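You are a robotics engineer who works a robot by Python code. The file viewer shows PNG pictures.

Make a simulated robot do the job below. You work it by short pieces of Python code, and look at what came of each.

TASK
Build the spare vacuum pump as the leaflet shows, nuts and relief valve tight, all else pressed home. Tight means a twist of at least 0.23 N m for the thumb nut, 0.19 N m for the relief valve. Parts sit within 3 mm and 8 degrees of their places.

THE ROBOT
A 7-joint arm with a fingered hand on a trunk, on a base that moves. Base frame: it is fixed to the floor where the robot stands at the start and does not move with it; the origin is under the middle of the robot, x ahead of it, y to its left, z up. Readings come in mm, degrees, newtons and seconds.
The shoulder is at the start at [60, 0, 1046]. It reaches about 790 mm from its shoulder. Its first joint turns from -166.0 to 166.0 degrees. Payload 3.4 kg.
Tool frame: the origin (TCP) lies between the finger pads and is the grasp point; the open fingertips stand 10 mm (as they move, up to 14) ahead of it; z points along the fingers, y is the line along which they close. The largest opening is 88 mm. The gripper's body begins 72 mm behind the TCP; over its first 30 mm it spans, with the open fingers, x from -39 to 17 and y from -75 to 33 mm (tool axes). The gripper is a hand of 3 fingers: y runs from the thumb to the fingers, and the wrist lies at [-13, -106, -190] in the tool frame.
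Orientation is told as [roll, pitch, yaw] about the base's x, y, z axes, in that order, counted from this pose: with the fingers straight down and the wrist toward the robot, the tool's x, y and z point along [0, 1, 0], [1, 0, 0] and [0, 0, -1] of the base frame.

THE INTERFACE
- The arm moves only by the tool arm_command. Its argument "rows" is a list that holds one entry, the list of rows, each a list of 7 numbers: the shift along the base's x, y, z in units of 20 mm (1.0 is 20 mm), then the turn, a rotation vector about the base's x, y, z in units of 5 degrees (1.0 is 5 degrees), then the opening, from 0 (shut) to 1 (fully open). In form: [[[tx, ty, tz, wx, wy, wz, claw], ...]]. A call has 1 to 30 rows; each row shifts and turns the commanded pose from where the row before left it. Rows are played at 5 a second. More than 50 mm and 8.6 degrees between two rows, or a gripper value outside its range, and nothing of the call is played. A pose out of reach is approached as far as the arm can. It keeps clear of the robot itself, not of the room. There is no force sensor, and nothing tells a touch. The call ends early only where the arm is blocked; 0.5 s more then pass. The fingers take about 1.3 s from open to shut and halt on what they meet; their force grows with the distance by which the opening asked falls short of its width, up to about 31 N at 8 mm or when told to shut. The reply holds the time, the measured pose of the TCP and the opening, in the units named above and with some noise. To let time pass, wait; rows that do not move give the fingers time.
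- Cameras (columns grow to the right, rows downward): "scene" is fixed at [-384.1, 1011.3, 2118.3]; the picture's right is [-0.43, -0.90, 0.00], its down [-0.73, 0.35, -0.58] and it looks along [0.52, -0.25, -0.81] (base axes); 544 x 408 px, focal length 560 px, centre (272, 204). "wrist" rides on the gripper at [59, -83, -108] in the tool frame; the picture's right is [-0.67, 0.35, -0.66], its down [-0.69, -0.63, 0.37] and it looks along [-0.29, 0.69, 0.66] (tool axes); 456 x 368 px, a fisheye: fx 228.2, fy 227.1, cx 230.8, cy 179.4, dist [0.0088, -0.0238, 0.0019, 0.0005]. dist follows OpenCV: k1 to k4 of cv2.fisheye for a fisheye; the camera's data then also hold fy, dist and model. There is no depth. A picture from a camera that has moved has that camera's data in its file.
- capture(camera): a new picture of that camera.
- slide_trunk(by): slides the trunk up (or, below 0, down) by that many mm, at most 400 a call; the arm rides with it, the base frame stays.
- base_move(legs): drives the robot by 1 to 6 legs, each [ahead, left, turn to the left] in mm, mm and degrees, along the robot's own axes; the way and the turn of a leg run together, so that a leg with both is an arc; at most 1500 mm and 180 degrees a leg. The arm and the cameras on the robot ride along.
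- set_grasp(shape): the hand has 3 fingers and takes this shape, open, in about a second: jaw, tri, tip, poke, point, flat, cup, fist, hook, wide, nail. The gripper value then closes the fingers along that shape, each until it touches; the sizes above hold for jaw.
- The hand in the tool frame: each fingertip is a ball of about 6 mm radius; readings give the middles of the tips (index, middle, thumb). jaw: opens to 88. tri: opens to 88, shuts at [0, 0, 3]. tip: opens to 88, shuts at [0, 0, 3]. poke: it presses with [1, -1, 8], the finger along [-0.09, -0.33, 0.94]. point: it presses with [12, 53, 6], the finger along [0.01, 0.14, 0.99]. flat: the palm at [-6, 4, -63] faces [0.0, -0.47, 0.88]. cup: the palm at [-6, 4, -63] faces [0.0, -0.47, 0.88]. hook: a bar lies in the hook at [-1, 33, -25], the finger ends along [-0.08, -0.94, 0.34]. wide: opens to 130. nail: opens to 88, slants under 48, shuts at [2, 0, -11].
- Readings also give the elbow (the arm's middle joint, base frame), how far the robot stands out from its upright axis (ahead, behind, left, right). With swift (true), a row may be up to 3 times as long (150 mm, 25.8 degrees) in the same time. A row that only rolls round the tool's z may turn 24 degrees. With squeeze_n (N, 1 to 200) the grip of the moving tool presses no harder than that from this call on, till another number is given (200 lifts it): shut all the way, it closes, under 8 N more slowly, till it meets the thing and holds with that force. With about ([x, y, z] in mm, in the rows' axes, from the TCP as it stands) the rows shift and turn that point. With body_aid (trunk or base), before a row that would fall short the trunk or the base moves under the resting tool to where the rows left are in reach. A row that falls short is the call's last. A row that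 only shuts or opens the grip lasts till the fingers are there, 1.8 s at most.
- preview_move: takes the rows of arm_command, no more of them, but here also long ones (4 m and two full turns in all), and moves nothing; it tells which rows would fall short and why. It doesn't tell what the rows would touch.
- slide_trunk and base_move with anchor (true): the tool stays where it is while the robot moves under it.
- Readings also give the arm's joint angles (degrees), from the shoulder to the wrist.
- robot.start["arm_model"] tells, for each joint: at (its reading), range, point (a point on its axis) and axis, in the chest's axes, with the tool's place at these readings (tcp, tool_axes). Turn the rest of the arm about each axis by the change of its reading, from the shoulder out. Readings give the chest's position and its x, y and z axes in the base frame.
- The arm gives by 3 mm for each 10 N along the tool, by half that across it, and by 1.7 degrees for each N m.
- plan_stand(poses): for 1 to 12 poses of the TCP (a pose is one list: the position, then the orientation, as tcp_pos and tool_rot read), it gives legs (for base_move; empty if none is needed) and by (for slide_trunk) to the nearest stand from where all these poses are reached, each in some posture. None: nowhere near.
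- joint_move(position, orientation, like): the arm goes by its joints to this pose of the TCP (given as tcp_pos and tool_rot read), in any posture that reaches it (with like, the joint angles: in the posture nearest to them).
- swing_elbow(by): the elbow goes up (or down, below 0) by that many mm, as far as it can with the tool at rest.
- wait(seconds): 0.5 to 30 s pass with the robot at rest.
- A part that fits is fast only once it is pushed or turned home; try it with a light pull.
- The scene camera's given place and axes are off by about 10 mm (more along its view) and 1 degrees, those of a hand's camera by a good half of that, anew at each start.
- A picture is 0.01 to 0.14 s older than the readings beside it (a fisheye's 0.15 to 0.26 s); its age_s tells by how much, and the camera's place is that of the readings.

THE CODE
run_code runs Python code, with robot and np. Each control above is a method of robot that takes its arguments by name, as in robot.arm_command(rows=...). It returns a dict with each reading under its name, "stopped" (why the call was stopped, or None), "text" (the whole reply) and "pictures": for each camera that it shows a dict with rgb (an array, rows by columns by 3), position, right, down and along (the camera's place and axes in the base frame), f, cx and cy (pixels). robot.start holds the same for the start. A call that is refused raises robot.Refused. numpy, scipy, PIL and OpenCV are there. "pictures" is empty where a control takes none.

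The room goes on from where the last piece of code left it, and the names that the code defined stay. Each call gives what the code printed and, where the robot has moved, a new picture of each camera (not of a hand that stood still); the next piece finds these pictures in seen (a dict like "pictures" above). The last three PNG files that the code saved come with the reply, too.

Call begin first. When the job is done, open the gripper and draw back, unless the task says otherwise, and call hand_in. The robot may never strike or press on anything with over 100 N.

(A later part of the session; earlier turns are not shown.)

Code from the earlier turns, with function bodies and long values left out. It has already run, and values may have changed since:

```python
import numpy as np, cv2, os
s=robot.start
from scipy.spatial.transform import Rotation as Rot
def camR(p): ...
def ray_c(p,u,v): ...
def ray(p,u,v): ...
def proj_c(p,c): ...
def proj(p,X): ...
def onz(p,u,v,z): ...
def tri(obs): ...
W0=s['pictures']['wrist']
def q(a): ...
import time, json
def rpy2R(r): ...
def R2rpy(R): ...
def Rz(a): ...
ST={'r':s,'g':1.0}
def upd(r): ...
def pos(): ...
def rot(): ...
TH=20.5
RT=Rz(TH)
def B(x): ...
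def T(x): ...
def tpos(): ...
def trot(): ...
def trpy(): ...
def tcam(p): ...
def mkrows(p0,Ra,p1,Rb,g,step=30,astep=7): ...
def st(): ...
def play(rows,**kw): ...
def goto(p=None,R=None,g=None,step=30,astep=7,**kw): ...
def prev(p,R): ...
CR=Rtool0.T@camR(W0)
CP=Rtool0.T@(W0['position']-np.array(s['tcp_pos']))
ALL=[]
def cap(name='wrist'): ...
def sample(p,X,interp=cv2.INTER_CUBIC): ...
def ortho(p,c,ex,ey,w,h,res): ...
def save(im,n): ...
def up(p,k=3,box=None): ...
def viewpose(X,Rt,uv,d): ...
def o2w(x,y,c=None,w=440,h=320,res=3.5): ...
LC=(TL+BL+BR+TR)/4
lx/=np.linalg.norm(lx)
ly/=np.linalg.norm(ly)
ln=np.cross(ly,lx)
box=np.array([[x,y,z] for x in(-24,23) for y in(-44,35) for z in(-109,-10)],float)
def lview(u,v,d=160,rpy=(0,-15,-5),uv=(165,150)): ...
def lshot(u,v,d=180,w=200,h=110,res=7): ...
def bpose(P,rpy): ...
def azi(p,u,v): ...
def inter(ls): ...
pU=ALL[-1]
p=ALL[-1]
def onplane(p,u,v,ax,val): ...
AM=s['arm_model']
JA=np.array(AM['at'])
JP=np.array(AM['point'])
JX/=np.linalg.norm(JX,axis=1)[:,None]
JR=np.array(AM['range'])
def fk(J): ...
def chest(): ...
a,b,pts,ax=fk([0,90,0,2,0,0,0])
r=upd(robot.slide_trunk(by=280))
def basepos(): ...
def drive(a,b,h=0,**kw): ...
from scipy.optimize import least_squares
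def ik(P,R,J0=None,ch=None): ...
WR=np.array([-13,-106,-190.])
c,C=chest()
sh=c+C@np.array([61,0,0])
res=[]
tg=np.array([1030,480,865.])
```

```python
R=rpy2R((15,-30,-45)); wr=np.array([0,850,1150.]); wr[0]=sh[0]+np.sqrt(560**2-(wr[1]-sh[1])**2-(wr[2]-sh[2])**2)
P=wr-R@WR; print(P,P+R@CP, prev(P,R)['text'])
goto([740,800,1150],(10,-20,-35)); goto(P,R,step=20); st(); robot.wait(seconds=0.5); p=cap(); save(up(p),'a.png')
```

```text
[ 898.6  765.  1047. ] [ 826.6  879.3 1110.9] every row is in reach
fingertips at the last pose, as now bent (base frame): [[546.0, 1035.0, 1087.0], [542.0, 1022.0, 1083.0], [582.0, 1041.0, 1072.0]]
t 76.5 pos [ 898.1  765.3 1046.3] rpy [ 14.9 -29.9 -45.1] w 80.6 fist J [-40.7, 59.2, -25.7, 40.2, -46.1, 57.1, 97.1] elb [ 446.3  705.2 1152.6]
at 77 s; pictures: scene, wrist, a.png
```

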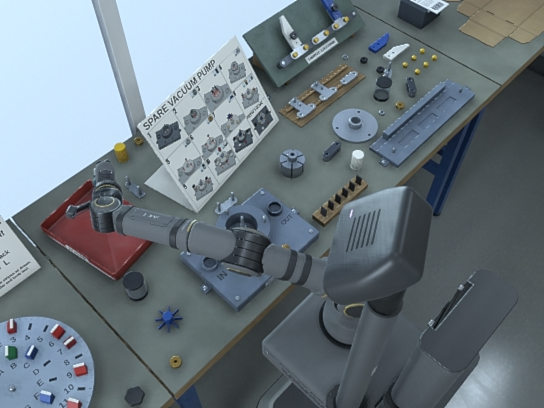

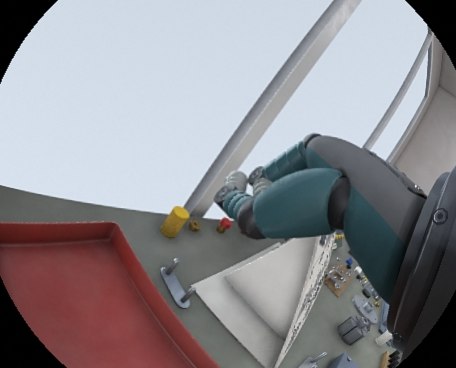

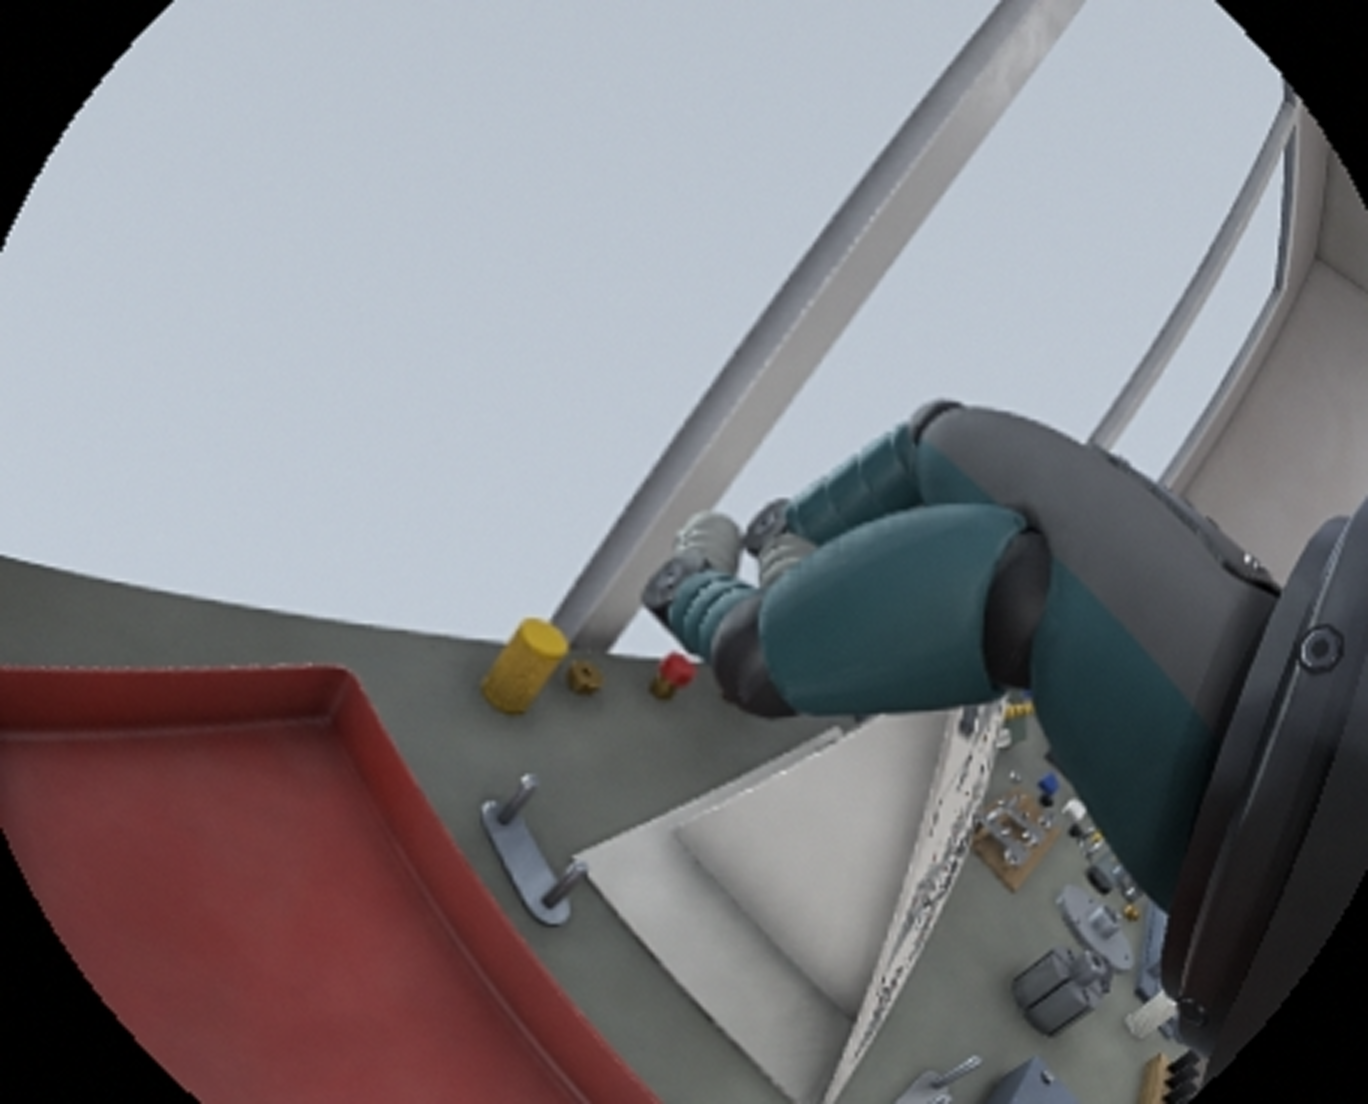

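```python
pB1=ALL[-1]
print('valve',onz(pB1,q(663),q(692),863),'nut',onz(pB1,q(583),q(685),863),'yel',onz(pB1,q(506),q(698),863),'stand',onz(pB1,q(580),q(860),863),onz(pB1,q(838),q(730),863))
R=rpy2R((15,-45,-70)); wr=np.array([0,850,1150.]); wr[0]=sh[0]+np.sqrt(568**2-(wr[1]-sh[1])**2-(wr[2]-sh[2])**2)
P=wr-R@WR; print(P,P+R@CP, prev(P,R)['text'])
goto(P,R,step=20); st(); robot.wait(seconds=0.5); p=cap(); save(up(p),'a.png')
```

```text
valve [1079.   477.1  863. ] nut [1081.3  559.   863. ] yel [1064.5  632.1  863. ] stand [948.6 640.9 863. ] [1031.   246.4  863. ]
[ 863.1  681.  1097.6] [ 842.   826.3 1125.2] every row is in reach
fingertips at the last pose, as now bent (base frame): [[539.0, 963.0, 1129.0], [531.0, 952.0, 1125.0], [577.0, 950.0, 1122.0]]
t 79.2 pos [ 862.3  679.  1096.3] rpy [ 15.3 -45.1 -70.2] w 80.6 fist J [-41.3, 64.3, -36.1, 33.6, -51.5, 80.5, 102.1] elb [ 454.5  707.6 1134.1]
at 80 s; pictures: scene, wrist, a.png
```

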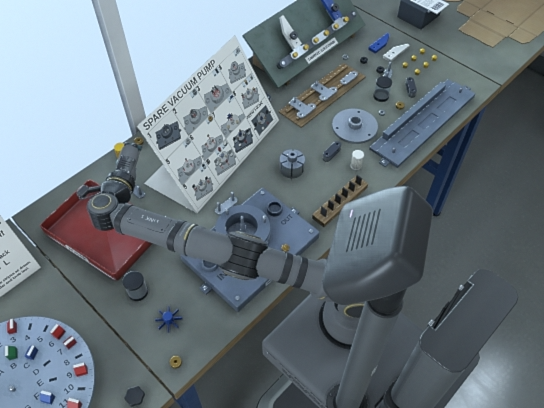

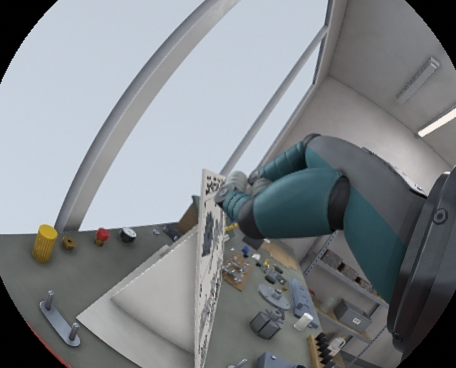

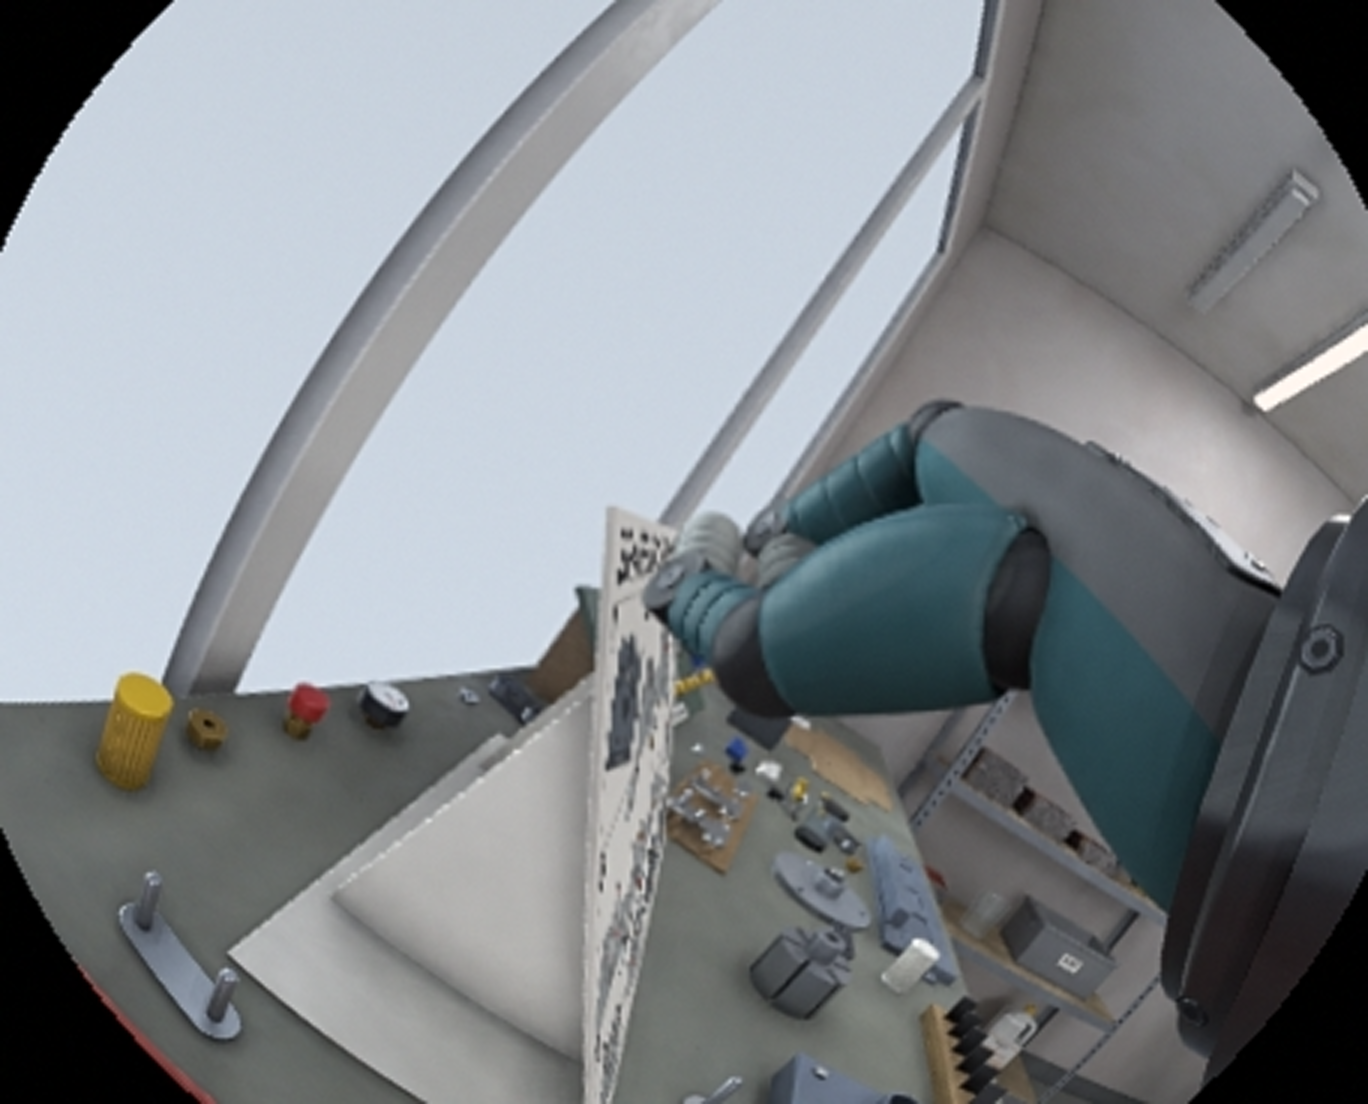

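```python
pB2=ALL[-1]
for n,(u,v) in dict(yel=(124,770),nut=(207,738),valve=(297,730),gauge=(380,720),spacer=(467,699),link=(515,705)).items(): print(n,onz(pB2,q(u),q(v),863))
goto([800,800,1130],(10,-30,-40),step=20); goto([650,650,1150],(0,-10,-20))
def snap(n=3,settle=0.5):
    if settle: upd(robot.wait(seconds=settle))
    ps=[];P=[];Rs=[]
    for i in range(n):
        r=robot.capture(camera='wrist'); ps.append(r['pictures']['wrist'])
        if 'tcp_pos' in r: ST['r']={**ST['r'],**r}
        P.append(tpos());Rs.append(trot())
    p=dict(ps[-1]); p['rgb']=np.mean([x['rgb'] for x in ps],0).round().astype(np.uint8)
    p['tp']=np.mean(P,0); p['tR']=Rot.from_matrix(Rs).mean().as_matrix(); p['raw']=(P,Rs,[T(x['position']) for x in ps],[RT.T@camR(x) for x in ps])
    p['J']=ST['r']['joint angles']; p['base']=basepos(); p['id']=len(ALL); setcam(p); ALL.append(p); return p
HE={'p':np.array([59,-83,-108.]),'R':CR.copy()}
def setcam(p):
    p['position']=p['tp']+p['tR']@HE['p']; M=p['tR']@HE['R']; p['right'],p['down'],p['along']=M.T; return p
t0=time.time(); p=snap(10); print(time.time()-t0)
P,Rs,cp,cr=p['raw']; print(np.round(np.std(P,0),2).tolist(),np.round(np.std([R2rpy(x) for x in Rs],0),2).tolist(),np.round(np.std(cp,0),2).tolist(),np.round(np.std([R2rpy(x@CR.T) for x in cr],0),2).tolist())
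for a,b,c_,d in zip(P,Rs,cp,cr): print(b.T@(c_-a), Rot.from_matrix(b.T@d@CR.T).as_rotvec(degrees=True).round(2).tolist())
```

```text
yel [1064.1  631.6  863. ]
nut [1080.6  559.2  863. ]
valve [1077.9  479.3  863. ]
gauge [1075.7  385.5  863. ]
spacer [1084.1  236.2  863. ]
link [1064.1  162.8  863. ]
7.2781922817230225
[0.0, 0.0, 0.0] [0.0, 0.0, 0.0] [0.0, 0.0, 0.0] [0.0, 0.0, 0.0]
[  58.3  -82.4 -109. ] [-0.23, -0.27, 0.03]
[  58.3  -82.4 -109. ] [-0.23, -0.27, 0.03]
[  58.3  -82.4 -109. ] [-0.23, -0.27, 0.03]
[  58.3  -82.4 -109. ] [-0.23, -0.27, 0.03]
[  58.3  -82.4 -109. ] [-0.23, -0.27, 0.03]
[  58.3  -82.4 -109. ] [-0.23, -0.27, 0.03]
[  58.3  -82.4 -109. ] [-0.23, -0.27, 0.03]
[  58.3  -82.4 -109. ] [-0.23, -0.27, 0.03]
[  58.3  -82.4 -109. ] [-0.23, -0.27, 0.03]
[  58.3  -82.4 -109. ] [-0.23, -0.27, 0.03]
at 85 s; pictures: scene, wrist
```

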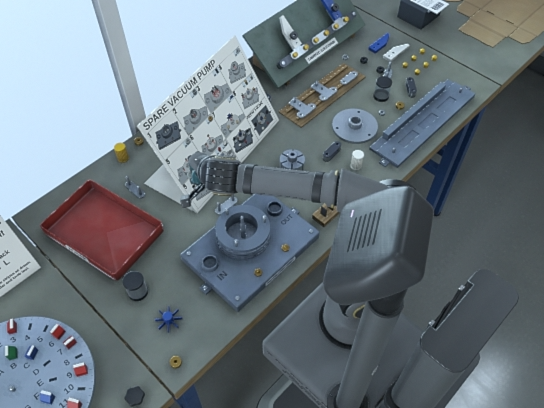

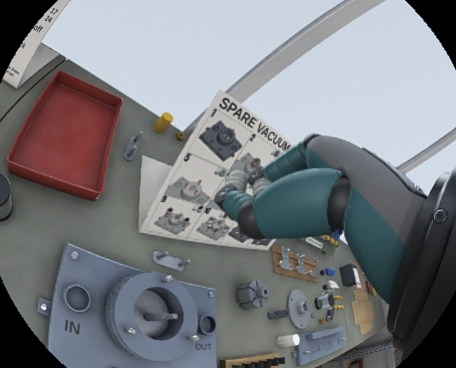

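```python
print(robot.capture(camera='wrist').keys())
P=[];Rs=[];cp=[];cr=[];ims=[];JJ=[]
t0=time.time()
for i in range(8):
    r=upd(robot.wait(seconds=0.5)); P.append(tpos()); Rs.append(trpy()); JJ.append(r['joint angles'])
    x=robot.capture(camera='wrist')['pictures']['wrist']; cp.append(T(x['position'])); cr.append(R2rpy(RT.T@camR(x)@CR.T)); ims.append(x['rgb'].astype(float))
print(time.time()-t0)
np.set_printoptions(precision=2)
print(np.c_[P,Rs,cp,cr]); print(np.std(ims,0).mean()); print(np.array(JJ))
```

```text
dict_keys(['stopped', 'text', 'taken', 'pictures'])
9.12738847732544
[[ 649.51  652.99 1150.9    -0.1    -9.9   -20.1   575.94  742.31 1244.1    -0.37  -10.12  -20.13]
 [ 649.51  652.99 1150.9    -0.1    -9.9   -20.1   575.94  742.31 1244.1    -0.37  -10.12  -20.13]
 [ 649.51  652.99 1150.9    -0.1    -9.9   -20.1   575.94  742.31 1244.     -0.37  -10.12  -20.14]
 [ 649.51  652.99 1150.9    -0.1    -9.9   -20.1   575.94  742.31 1244.     -0.37  -10.12  -20.14]
 [ 649.51  652.99 1150.9    -0.1    -9.9   -20.1   575.94  742.31 1244.1    -0.37  -10.12  -20.14]
 [ 649.51  652.99 1150.9    -0.1    -9.9   -20.1   575.94  742.31 1244.1    -0.37  -10.12  -20.14]
 [ 649.51  652.99 1150.9    -0.1    -9.9   -20.1   575.94  742.31 1244.     -0.37  -10.12  -20.13]
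 [ 649.51  652.99 1150.9    -0.1    -9.9   -20.1   575.94  742.31 1244.1    -0.36  -10.12  -20.13]]
7.138375262487478
[[-60.1 -14.6 -28.8 106.4 -48.8  61.3  65.3]
 [-60.1 -14.6 -28.8 106.4 -48.8  61.3  65.3]
 [-60.1 -14.6 -28.8 106.4 -48.8  61.3  65.3]
 [-60.1 -14.6 -28.8 106.4 -48.8  61.3  65.3]
 [-60.1 -14.6 -28.8 106.4 -48.8  61.3  65.3]
 [-60.1 -14.6 -28.8 106.4 -48.8  61.3  65.3]
 [-60.1 -14.6 -28.8 106.4 -48.8  61.3  65.3]
 [-60.1 -14.6 -28.8 106.4 -48.8  61.3  65.3]]
at 89 s; pictures: scene, wrist
```

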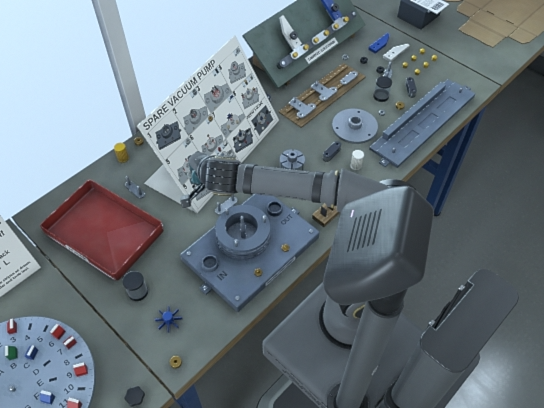

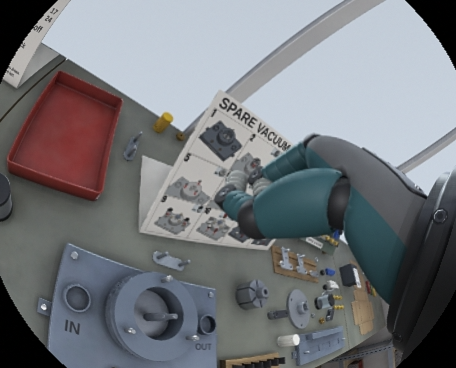

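```python
def snap(n=3,settle=0.5):
    if settle: upd(robot.wait(seconds=settle))
    ps=[robot.capture(camera='wrist')['pictures']['wrist'] for i in range(n)]
    p=tcam(ps[-1]); p['rgb']=np.mean([x['rgb'] for x in ps],0).round().astype(np.uint8)
    p['np']=p['position'].copy(); p['nR']=camR(p)
    p['tp']=tpos(); p['tR']=trot(); p['J']=ST['r']['joint angles']; p['base']=basepos(); p['tips']=np.array(ST['r']['fingertips']); p['w']=ST['r']['grip_width']; p['id']=len(ALL); setcam(p); ALL.append(p); return p
HE={'d':np.zeros(3),'R':np.eye(3)}
def setcam(p):
    p['position']=p['np']+p['nR']@HE['d']; M=p['nR']@HE['R']; p['right'],p['down'],p['along']=M.T; return p
CAL=[]
poses=[((160,130),(0,-10,-10),280),((140,140),(0,-25,-40),280),((130,230),(0,-40,-40),300),((120,120),(25,-15,-50),280),((150,100),(-25,-10,10),280),((200,90),(-20,5,25),300),((170,90),(0,15,0),300),((100,170),(10,-15,-25),270),((140,260),(-15,-45,-10),300),((120,140),(30,-30,-75),290)]
for uv,rp,d in poses:
    P,dw=viewpose(LC,rp,uv,d); R=rpy2R(rp); pts=P+box@R.T; cam=P+R@CP
    print(rp,P,cam,((pts-LC)@ln).min(),pts[:,2].min(),ik(P,rp)[:2])
```

```text
(0, -10, -10) [ 733.94  356.46 1068.01] [ 646.07  433.09 1161.44] 135.17919076072263 1070.21908903613 (array([-88.45, -33.05, -98.47,  95.86, -39.73,  33.71,   8.83]), np.float64(0.011422146976672277))
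(0, -25, -40) [ 712.46  427.58 1056.68] [ 658.75  551.24 1121.08] 143.67083562163563 1047.1497196043888 (array([-39.94,  -2.74, -44.94, 121.16, -85.41,  31.96, 101.13]), np.float64(0.054462467471255355))
(0, -40, -40) [ 756.82  476.74 1112.65] [ 693.49  608.47 1143.64] 129.29037292572545 1092.0286395817284 (array([-41.78,   3.28, -36.81, 114.85, -97.96,  43.84, 116.34]), np.float64(0.05782211765983545))
(25, -15, -50) [ 686.98  384.19 1012.68] [ 621.67  475.01 1111.73] 160.3619119372498 1000.2483594279969 (array([ -45.5 ,   -6.18,  -69.02,  129.09, -125.88,    7.31,  152.1 ]), np.float64(0.1518314015785697))
(-25, -10, 10) [ 748.36  322.99 1093.3 ] [ 638.63  405.98 1151.58] 138.37672791134463 1085.0150519609022 (array([ -91.28,  -32.09, -100.55,   92.29,  -45.93,   31.02,  -13.91]), np.float64(0.0140999657842797))
(-20, 5, 25) [ 750.35  294.03 1088.01] [ 642.99  347.66 1177.01] 138.72705387578551 1086.4836682697912 (array([-108.07,  -47.54, -104.4 ,   63.62,  -40.52,   61.28,  -43.99]), np.float64(0.14944070978363783))
(0, 15, 0) [ 745.07  304.12 1102.95] [ 694.06  364.33 1229.82] 142.05350598364907 1103.5506274189445 (array([-140.87,  -57.66, -124.93,   13.77,  -39.66,   93.46,  -24.08]), np.float64(1.8889807501057834))
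(10, -15, -25) [ 762.88  331.62 1092.57] [ 680.32  414.59 1185.43] 130.11350667967224 1086.666630177915 (array([ -94.56,  -31.54, -106.35,   90.19,  -40.45,   29.  ,   24.48]), np.float64(0.004645816666123237))
(-15, -45, -10) [ 766.12  487.84 1112.96] [ 661.25  594.12 1118.57] 119.25344745457986 1084.470695698761 (array([ -41.95,   -1.37,  -42.12,  122.97, -135.94,   32.91,  132.07]), np.float64(0.046069577039836614))
(30, -30, -75) [ 688.43  466.52 1001.12] [ 651.43  594.83 1068.15] 140.79888569377718 976.2281136889385 (array([ -38.73,    6.88,  -31.18,  133.84, -101.24,   53.96,  166.45]), np.float64(0.0817860300417477))
at 89 s; pictures: none, as the robot has not moved
```

```python
drive(130,480)
poses=[((160,130),(0,-10,-10),280),((140,140),(0,-25,-40),280),((130,230),(0,-40,-40),300),((120,140),(30,-30,-70),290),((120,120),(25,-15,-50),280),((100,170),(10,-15,-25),280),((140,260),(-15,-45,-10),300),((150,100),(-25,-10,10),300),((200,90),(-20,5,25),340),((170,90),(0,12,0),350)]
for uv,rp,d in poses:
    P,dw=viewpose(LC,rp,uv,d); P[2]=max(P[2],1070)
    t=prev(P,rp)['text']
    if not t.startswith('every'): print('skip',rp,t[:120]); continue
    goto(P,rp); p=snap(); CAL.append(p); st()
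def mosaic(ims,nc):
    h,w=ims[0].shape[:2]; nr=-(-len(ims)//nc); M=np.zeros((nr*h,nc*w,3),np.uint8)
    for i,x in enumerate(ims): M[i//nc*h:(i//nc+1)*h,i%nc*w:(i%nc+1)*w]=x
    return M
save(mosaic([p['rgb'] for p in CAL],4),'a.png')
```

```text
base [133.49 484.96   0.1 ] [479.0, 275.0, 275.0, 278.0]
t 93.7 pos [ 733.59  356.46 1070.2 ] rpy [  0.1  -9.9 -10.2] w 80.6 fist J [-16.7, 21.8, -41.5, 86.7, 35.7, 33.0, -28.5] elb [ 315.11  494.14 1279.  ]
t 96.3 pos [ 714.1   427.38 1069.5 ] rpy [ -0.3 -25.1 -39.6] w 80.6 fist J [-71.4, 47.7, -89.9, 102.9, 19.0, 22.5, 33.0] elb [ 283.    651.55 1220.5 ]
t 98.0 pos [ 756.22  474.94 1112.5 ] rpy [  0.2 -39.8 -40.1] w 80.6 fist J [-71.5, 65.0, -95.4, 93.9, 20.7, 22.8, 45.5] elb [ 297.47  693.97 1159.8 ]
t 100.1 pos [ 684.79  451.79 1070.9 ] rpy [ 30.  -30.3 -70.3] w 80.6 fist J [-84.0, 69.9, -100.2, 115.4, 32.4, 21.4, 64.0] elb [ 252.12  718.29 1141.5 ]
t 102.2 pos [ 688.01  385.04 1069.3 ] rpy [ 24.8 -14.9 -49.9] w 80.6 fist J [-73.3, 20.0, -91.0, 113.9, 19.6, 11.0, 31.2] elb [ 249.46  553.28 1294.2 ]
t 104.1 pos [ 754.9   332.06 1099.4 ] rpy [ 10.2 -14.8 -25.1] w 80.6 fist J [-11.7, 22.7, -38.4, 82.9, 34.2, 28.6, -12.6] elb [ 320.43  484.68 1275.  ]
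t 106.4 pos [ 765.07  488.61 1113.  ] rpy [-15.2 -45.2  -9.5] w 80.6 fist J [-74.5, 49.4, -86.8, 105.2, 22.2, -6.3, 17.5] elb [ 274.91  663.33 1215.4 ]
t 108.7 pos [ 733.98  323.22 1104.8 ] rpy [-25.2 -10.1   9.8] w 80.6 fist J [-0.9, 16.0, -20.8, 86.3, 13.6, 26.4, -41.5] elb [ 294.24  466.6  1288.2 ]
t 110.6 pos [ 720.63  282.1  1113.3 ] rpy [-19.7   4.9  25.1] w 80.6 fist J [13.8, 30.0, -17.9, 58.1, 27.0, 60.6, -65.4] elb [ 345.36  433.72 1256.  ]
t 112.7 pos [ 707.32  294.76 1134.  ] rpy [-0.1 12.1 -0.1] w 80.6 fist J [21.2, 53.5, -23.4, 10.8, 31.3, 93.6, -22.9] elb [ 402.08  386.68 1177.5 ]
at 113 s; pictures: scene, wrist, a.png
```

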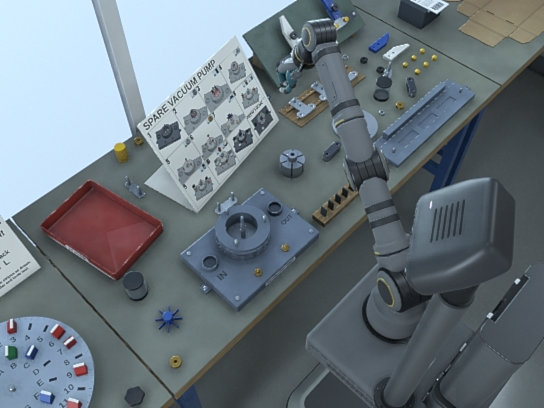

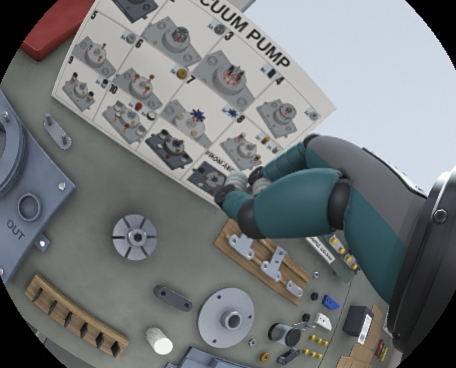

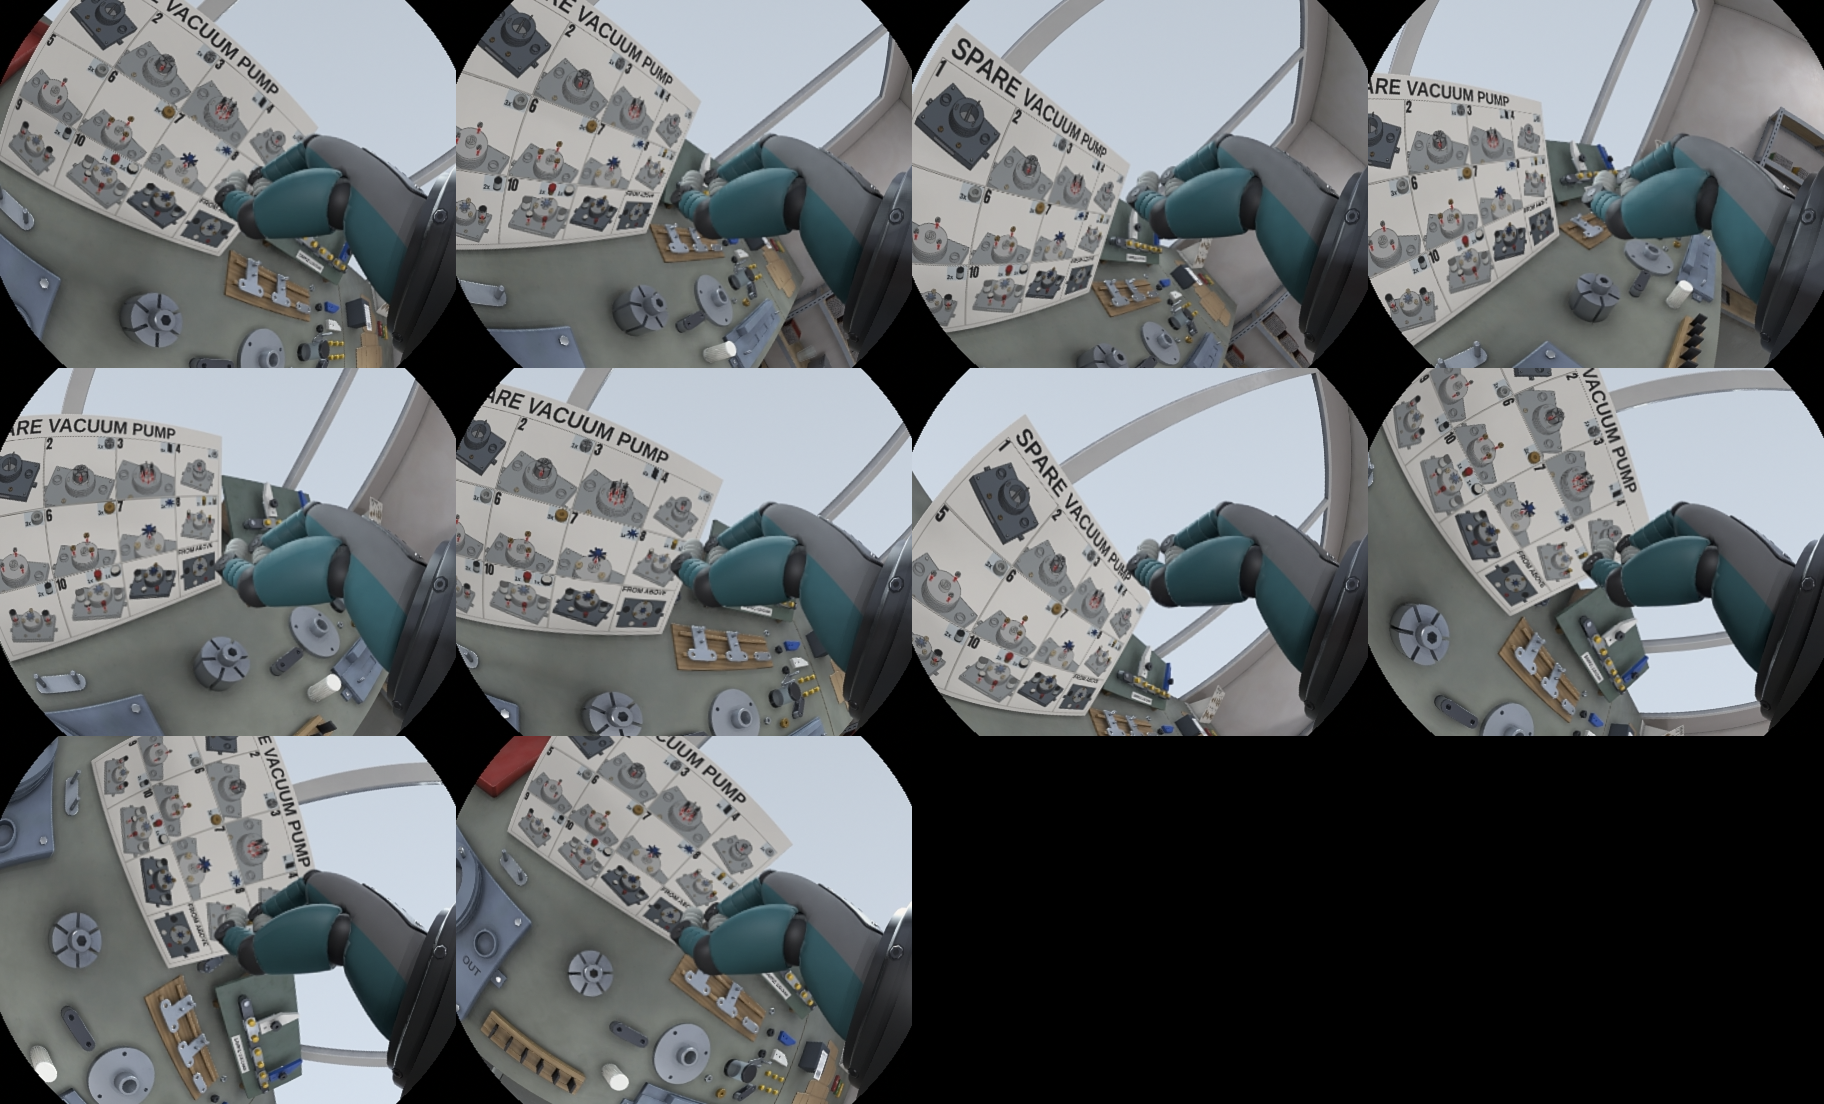

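```python
mask=np.zeros((368,456),np.uint8); cv2.circle(mask,(231,180),245,255,-1); mask[:3]=0;mask[-3:]=0;mask[:,:3]=0;mask[:,-3:]=0
cv2.fillPoly(mask,[np.array([[208,195],[222,165],[262,160],[305,128],[365,142],[456,165],[456,368],[380,368],[380,305],[335,240],[245,245]])],0)
RES=1.5; LW,LH=420,300
def lortho(p,pl):
    c,ex,ey=pl; us=(np.arange(int(LW*RES))+.5)/RES-LW/2; vs=(np.arange(int(LH*RES))+.5)/RES-LH/2
    X=c+us[None,:,None]*ex+vs[:,None,None]*ey; uv=proj(p,X).astype(np.float32)
    g=cv2.cvtColor(p['rgb'],cv2.COLOR_RGB2GRAY).astype(np.float32)
    return cv2.remap(g,uv[...,0],uv[...,1],cv2.INTER_CUBIC),cv2.remap(mask,uv[...,0],uv[...,1],cv2.INTER_NEAREST)
def subpk(m):
    _,mx,_,(x,y)=cv2.minMaxLoc(m)
    if x in(0,m.shape[1]-1) or y in(0,m.shape[0]-1): return None
    dx=(m[y,x-1]-m[y,x+1])/(2*(m[y,x-1]-2*mx+m[y,x+1])); dy=(m[y-1,x]-m[y+1,x])/(2*(m[y-1,x]-2*mx+m[y+1,x]))
    return x+dx,y+dy,mx
def match(views,pl,ref,sr,h=14):
    g0,m0=lortho(ref,pl); mm=cv2.erode(m0,np.ones((2*h+3,2*h+3))); mm[:h+22]=0;mm[-h-22:]=0;mm[:,:h+22]=0;mm[:,-h-22:]=0
    F=cv2.goodFeaturesToTrack(cv2.GaussianBlur(g0,(0,0),1.5),150,0.03,16,mask=mm,blockSize=15)[:,0].astype(int); obs=[]
    for i,p in enumerate(views):
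        g,m=lortho(p,pl)
        for j,(x,y) in enumerate(F):
            if m[y-h-3:y+h+4,x-h-3:x+h+4].min()==0: continue
            k=subpk(cv2.matchTemplate(g[y-h-sr:y+h+sr+1,x-h-sr:x+h+sr+1],g0[y-h:y+h+1,x-h:x+h+1],cv2.TM_CCOEFF_NORMED))
            if k is None or k[2]<0.8: continue
            u=(x+k[0]-sr+.5)/RES-LW/2; v=(y+k[1]-sr+.5)/RES-LH/2
            obs.append((i,j,*proj(p,pl[0]+u*pl[1]+v*pl[2])))
    return (F+.5)/RES-[LW/2,LH/2],np.array(obs)
from scipy.sparse import lil_matrix
def BA(views,pl,F,obs,sp=0.3,sa=0.05,src='cam'):
    n=len(views); I=obs[:,0].astype(int); Jx=obs[:,1].astype(int); nn=np.cross(pl[2],pl[1])
    NP=np.array([p['np'] if src=='cam' else p['tp']+p['tR']@np.array([59,-83,-108.]) for p in views]); NR=np.array([p['nR'] if src=='cam' else p['tR']@CR for p in views])
    def unpack(x):
        Rp=Rot.from_rotvec(x[7]*pl[1]+x[8]*pl[2]).as_matrix(); return x[:3],Rot.from_rotvec(x[3:6]).as_matrix(),(pl[0]+x[6]*nn,Rp@pl[1],Rp@pl[2]),x[9:9+6*n].reshape(n,6),F+x[9+6*n:].reshape(-1,2)
    def f(x):
        d,Rh,P_,e,Fx=unpack(x); X=P_[0]+Fx[Jx,:1]*P_[1]+Fx[Jx,1:]*P_[2]
        cp=NP+NR@d+e[:,:3]; cr=Rot.from_rotvec(np.radians(e[:,3:])).as_matrix()@NR@Rh
        uv=proj_c(W0,np.einsum('nij,ni->nj',cr[I],X-cp[I]))
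        return np.r_[((uv-obs[:,2:])/0.15).ravel(),(e/np.r_[[sp]*3,[sa]*3]).ravel(),x[9+6*n:]*0.01]
    x0=np.zeros(9+6*n+2*len(F)); r=least_squares(f,x0,loss='soft_l1',f_scale=2,x_scale='jac',max_nfev=40)
    cov=np.linalg.pinv(r.jac.T@r.jac)
    return unpack(r.x),r.fun[:2*len(obs)]*0.15,np.sqrt(np.diag(cov))[:6]*np.r_[1,1,1,57.3,57.3,57.3]
pl=(LC.copy(),lx.copy(),ly.copy())
for it,sr in enumerate([18,8,4]):
    F,obs=match(CAL,pl,CAL[5],sr); (d,Rh,pl,e,Fx),res,sd=BA(CAL,pl,F,obs)
    HE['d']=d;HE['R']=Rh
    for p in CAL: setcam(p)
    print(len(obs),'med',np.median(np.abs(res)),'d',d,'rot',Rot.from_matrix(Rh).as_rotvec(degrees=True),'sd',sd)
print(e); print(pl)
(d2,Rh2,pl2,e2,_),res,sd=BA(CAL,pl,F,obs,src='tcp'); print(d2,Rot.from_matrix(Rh2).as_rotvec(degrees=True)); print(e2)
print(np.array([np.r_[p['tR'].T@(p['np']-p['tp']),Rot.from_matrix(p['tR'].T@p['nR']@CR.T).as_rotvec(degrees=True)] for p in CAL]))
```

```text
1245 med 0.038651365131642024 d [-2.04 -0.6   0.13] rot [-0.05  0.27  0.49] sd [0.38 0.38 0.6  0.05 0.05 0.07]
1423 med 0.03630226112464641 d [-1.84 -0.74  0.1 ] rot [-0.11  0.26  0.6 ] sd [0.37 0.38 0.59 0.04 0.05 0.07]
1407 med 0.03524245539026083 d [-1.84 -0.71  0.04] rot [-0.1   0.27  0.6 ] sd [0.37 0.38 0.59 0.04 0.05 0.06]
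[[ 0.81  0.02  0.06  0.01  0.01  0.06]
 [ 0.63  0.76 -0.27  0.03 -0.01  0.  ]
 [ 0.28  0.43  0.09 -0.03 -0.02 -0.11]
 [-0.15 -0.6   0.22  0.01  0.    0.05]
 [-0.73 -0.32  0.06  0.04  0.04 -0.06]
 [-0.78 -0.1  -0.63 -0.02  0.02  0.02]
 [ 0.22 -0.45 -0.12 -0.03 -0.08  0.02]
 [-1.46  0.32  0.95 -0.09 -0.03  0.11]
 [ 0.75 -0.83 -0.3   0.03  0.03 -0.05]
 [-0.22  1.07  0.14  0.03  0.04 -0.01]]
(array([880.  , 420.1 , 984.81]), array([ 0.2 , -0.98, -0.  ]), array([-0.49, -0.09, -0.87]))
[-2.77 -0.95  0.  ] [-0.08  0.54  0.63]
[[ 0.26  0.01  0.92  0.03  0.01  0.03]
 [ 0.11  0.69  0.25 -0.03 -0.02 -0.09]
 [-0.01  0.35  0.03 -0.08 -0.08 -0.04]
 [-0.74 -0.07  0.48  0.12 -0.   -0.03]
 [-0.23 -0.19 -0.14  0.02  0.01  0.01]
 [ 0.32 -0.09 -0.42  0.01 -0.05  0.04]
 [ 0.55 -0.82 -0.54 -0.04 -0.11 -0.02]
 [-0.56 -0.32 -0.11 -0.02  0.07  0.01]
 [ 0.31 -0.05 -0.11  0.    0.08  0.04]
 [-0.24  0.51 -0.04  0.01  0.08  0.03]]
[[  58.37  -82.68 -109.65   -0.13   -0.05    0.02]
 [  58.69  -82.07 -108.98   -0.17   -0.16    0.09]
 [  58.82  -82.13 -108.18   -0.23   -0.     -0.01]
 [  59.77  -82.15 -108.93   -0.05   -0.1     0.19]
 [  59.8   -81.53 -108.21   -0.09   -0.07   -0.05]
 [  59.42  -80.71 -108.5    -0.13   -0.02   -0.  ]
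 [  58.57  -82.26 -107.33   -0.21   -0.06    0.09]
 [  57.38  -82.16 -106.49   -0.09    0.07    0.02]
 [  58.31  -83.02 -109.05   -0.1    -0.06   -0.16]
 [  57.42  -82.57 -108.81   -0.08   -0.12   -0.1 ]]
at 113 s; pictures: none, as the robot has not moved
```

```python
CPn=np.array([58.65,-82.15,-108.4]); CRn=Rot.from_rotvec([-0.13,-0.06,0.01],degrees=True).as_matrix()@CR
def fuse(p):
    if 'fz' in p: return
    R2=p['nR']@CRn.T; P2=p['np']-R2@CPn
    p['fR']=Rot.from_matrix([R2,p['tR']]).mean().as_matrix()
    p['nR0'],p['np0']=p['nR'],p['np']
    p['nR']=p['fR']@CRn; p['np']=(p['np']+p['tp']+p['tR']@CPn)/2; p['fp']=p['np']-p['fR']@CPn; p['fz']=1
_setcam=setcam
def setcam(p):
    fuse(p); p['position']=p['np']+p['nR']@HE['d']; M=p['nR']@HE['R']; p['right'],p['down'],p['along']=M.T; return p
for p in CAL: setcam(p)
(d,Rh,pl,e,Fx),res,sd=BA(CAL,pl,F,obs,sp=0.35,sa=0.05); HE['d']=d;HE['R']=Rh
print(d,Rot.from_matrix(Rh).as_rotvec(degrees=True),e.std(0)); CP=CPn+CRn@d; CRc=CRn@Rh; print(CP)
for p in CAL: setcam(p)
def viewpose(X,Rt,uv,d):
    Rt=rpy2R(Rt) if np.ndim(Rt)==1 else Rt
    dirw=Rt@CRc@ray_c(W0,*uv)
    return np.asarray(X,float)-dirw*d-Rt@CP, dirw
PC=np.array([590,580,940.]); PV=[]
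for uv,rp,d in [((130,230),(0,10,0),230),((150,150),(0,0,-45),260),((150,150),(0,0,35),260),((120,200),(0,5,-75),240),((120,200),(0,5,70),240)]:
    P,dw=viewpose(PC,rp,uv,d); print(rp,P,P+rpy2R(rp)@CP,dw,ik(P,rp)[:2])
```

```text
[-2.68 -0.56 -0.26] [-0.12  0.34  0.61] [0.5  0.46 0.31 0.04 0.04 0.04]
[  60.91  -82.91 -107.02]
(0, 10, 0) [ 614.87  545.6  1045.46] [ 551.8   606.5  1165.25] [ 0.17 -0.12 -0.98] (array([ -9.02,  62.73, -31.36,   2.  ,  26.54, 111.15,   5.58]), np.float64(113.99513777161144))
(0, 0, -45) [ 484.52  581.63 1038.59] [ 468.96  683.32 1145.61] [ 0.47 -0.4  -0.79] (array([-30.12,  65.75, -44.56,   2.  ,   7.67, 115.  ,  54.58]), np.float64(213.34691583847513))
(0, 0, 35) [ 570.08  476.41 1038.59] [ 467.23  478.74 1145.61] [ 0.47  0.39 -0.79] (array([ 11.93,  64.  ,  25.91,   2.  ,   0.23, 115.  , -39.32]), np.float64(153.38117110628275))
(0, 5, -75) [ 530.58  567.4  1053.65] [ 570.45  653.93 1167.49] [ 0.08 -0.31 -0.95] (array([-23.45,  66.08, -30.33,   2.  ,  -5.46, 115.  ,  76.03]), np.float64(175.62186202063242))
(0, 5, 70) [ 645.91  556.24 1053.65] [ 563.61  508.22 1167.49] [ 0.11  0.3  -0.95] (array([  0.5 ,  65.57, -12.4 ,   2.  ,  42.79, 111.94, -60.78]), np.float64(64.68860604811232))
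at 113 s; pictures: none, as the robot has not moved
```

```python
def safe(P,rp,**kw):
    t=prev(P,rp)['text']
    if not t.startswith('every'): print('SKIP',rp,t[:300]); return False
    goto(P,rp,**kw); return True
goto([600,450,1120],(0,0,0))
for uv,rp,d in [((120,200),(0,5,65),250),((150,150),(0,0,35),270),((130,230),(0,10,0),240),((150,150),(0,0,-40),270),((120,200),(0,5,-70),250)]:
    P,dw=viewpose(PC,rp,uv,d)
    if safe(P,rp): PV.append(snap()); st()
def top(p,c,w,h=None,res=5): 
    return ortho(p,c,[0,-1,0],[-1,0,0],w,h or w,res)
save(mosaic([top(p,[570,580,945],300,220,2.2) for p in PV],3),'a.png')
```

```text
SKIP (0, 5, 65) would fall short: row 1, 2, 3 (row 1: joint 4 at its end (1 is at the shoulder); short by 87.0 mm and 22.0 degrees; another posture of the arm reaches the last pose; with body_aid the robot looks for a place from which the rows are in reach)
fingertips at the last pose, as now bent (base frame): [[4
SKIP (0, 0, 35) would fall short: row 1, 2 (row 1: joint 4 at its end (1 is at the shoulder); short by 119.0 mm and 18.0 degrees; another posture of the arm reaches the last pose; with body_aid the robot looks for a place from which the rows are in reach)
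fingertips at the last pose, as now bent (base frame): [[358
SKIP (0, 10, 0) would fall short: row 1, 2 (row 1: joint 4 at its end (1 is at the shoulder); short by 136.0 mm and 1.0 degrees; another posture of the arm reaches the last pose; with body_aid the robot looks for a place from which the rows are in reach)
fingertips at the last pose, as now bent (base frame): [[386.
SKIP (0, 0, -40) would fall short: row 1, 2, 3 (row 1: joint 4 at its end (1 is at the shoulder); short by 122.0 mm and 14.0 degrees; another posture of the arm reaches the last pose; with body_aid the robot looks for a place from which the rows are in reach)
fingertips at the last pose, as now bent (base frame): [[
SKIP (0, 5, -70) would fall short: row 1, 2, 3 (row 1: joint 4 at its end (1 is at the shoulder); short by 108.0 mm and 24.0 degrees; another posture of the arm reaches the last pose; with body_aid the robot looks for a place from which the rows are in reach)
fingertips at the last pose, as now bent (base frame): [[
Traceback (most recent call last):
  File "code31", line 12, in <module>
    save(mosaic([top(p,[570,580,945],300,220,2.2) for p in PV],3),'a.png')
         ~~~~~~^^^^^^^^^^^^^^^^^^^^^^^^^^^^^^^^^^^^^^^^^^^^^^^^^^
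  File "code28", line 10, in mosaic
    h,w=ims[0].shape[:2]; nr=-(-len(ims)//nc); M=np.zeros((nr*h,nc*w,3),np.uint8)
        ~~~^^^
IndexError: list index out of range
at 114 s; pictures: scene, wrist
```

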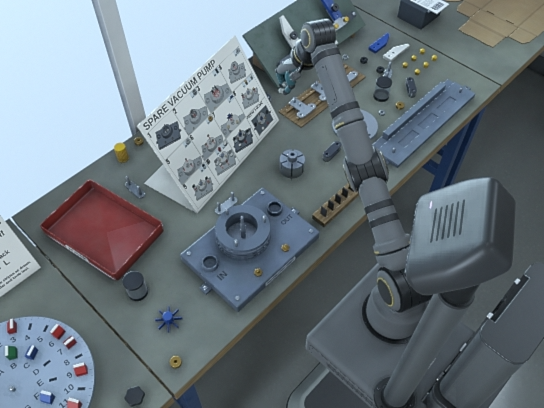

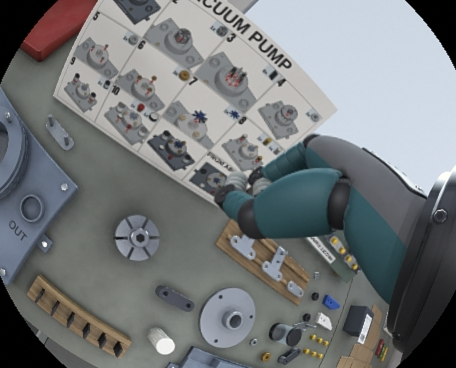

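```python
st()
Jt,e,_=ik([640,330,1140],(0,5,0),J0=[20,25,-20,60,30,70,-22]); print(Jt,e)
J0=np.array(ST['r']['joint angles']); c,C=chest()
print(np.array([c+C@fk(J0+(Jt-J0)*t)[0] for t in np.linspace(0,1,6)]))
def jmove(P,rp,like=None):
    R=rpy2R(rp) if np.ndim(rp)==1 else rp
    kw={} if like is None else {'like':[float(x) for x in like]}
    return upd(robot.joint_move(position=[float(x) for x in B(P)],orientation=[float(x) for x in R2rpy(RT@R)],**kw))
jmove([640,330,1140],(0,5,0),Jt); st()
```

```text
t 114.1 pos [ 705.66  300.61 1135.1 ] rpy [-0.1 12.1 -0.1] w 80.6 fist J [22.6, 56.7, -22.9, 3.9, 31.7, 96.5, -20.9] elb [ 404.5   379.15 1161.7 ]
[  9.46  11.45 -18.23  77.31  19.06  63.44 -30.3 ] 0.004009389885707832
[[ 706.81  298.35 1135.66]
 [ 706.43  293.31 1152.55]
 [ 698.61  293.71 1161.73]
 [ 684.39  299.98 1162.63]
 [ 664.64  312.21 1155.24]
 [ 640.01  330.   1139.98]]
t 116.5 pos [ 639.93  330.95 1140.4 ] rpy [-0.   5.  -0.1] w 80.6 fist J [6.8, 12.2, -21.7, 76.6, 20.3, 64.0, -30.8] elb [ 276.54  458.38 1292.2 ]
at 117 s; pictures: scene, wrist
```

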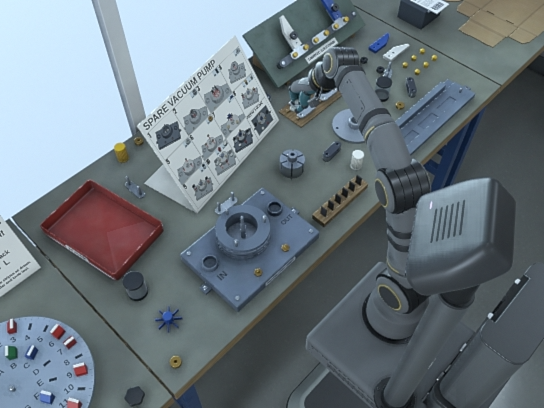

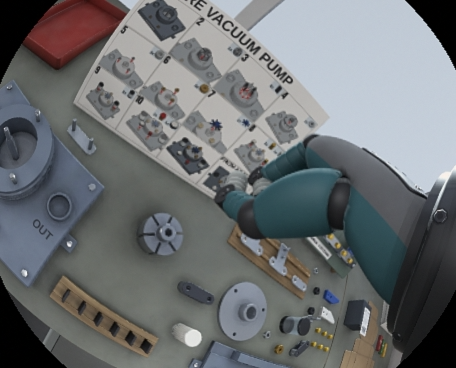

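```python
goto([600,480,1110],(0,0,20))
for uv,rp,d in [((120,200),(0,5,65),250),((150,150),(0,0,35),270),((130,230),(0,10,0),240),((150,150),(0,0,-40),270),((120,200),(0,5,-70),250)]:
    P,dw=viewpose(PC,rp,uv,d)
    if safe(P,rp): PV.append(snap()); st()
save(mosaic([top(p,[570,580,945],300,220,2.2) for p in PV],3),'a.png')
```

```text
t 121.2 pos [ 641.98  545.74 1060.4 ] rpy [-0.   5.  64.9] w 80.6 fist J [-3.5, 18.2, -8.6, 82.5, 34.7, 70.2, -78.2] elb [ 304.95  480.96 1281.7 ]
t 123.3 pos [ 567.03  473.51 1046.6 ] rpy [-0.1  0.2 35.1] w 80.6 fist J [0.6, -7.2, -13.5, 116.4, 33.7, 50.0, -66.6] elb [ 193.2   469.04 1306.9 ]
t 125.6 pos [ 614.3   544.23 1056.6 ] rpy [-0.   9.6  0.1] w 80.6 fist J [-4.3, 2.3, 3.7, 101.8, -5.1, 48.9, 10.7] elb [ 236.65  486.75 1304.7 ]
t 127.9 pos [ 480.02  578.85 1045.4 ] rpy [  0.2   0.3 -40. ] w 80.6 fist J [-4.0, -21.9, 27.5, 127.7, -27.9, 62.0, 82.5] elb [ 119.92  489.5  1297.1 ]
t 129.9 pos [ 528.76  563.3  1064.2 ] rpy [ -0.1   5.1 -70. ] w 80.6 fist J [3.2, -1.6, 30.8, 106.0, -31.0, 81.7, 104.3] elb [ 215.05  494.08 1308.4 ]
at 130 s; pictures: scene, wrist, a.png
```

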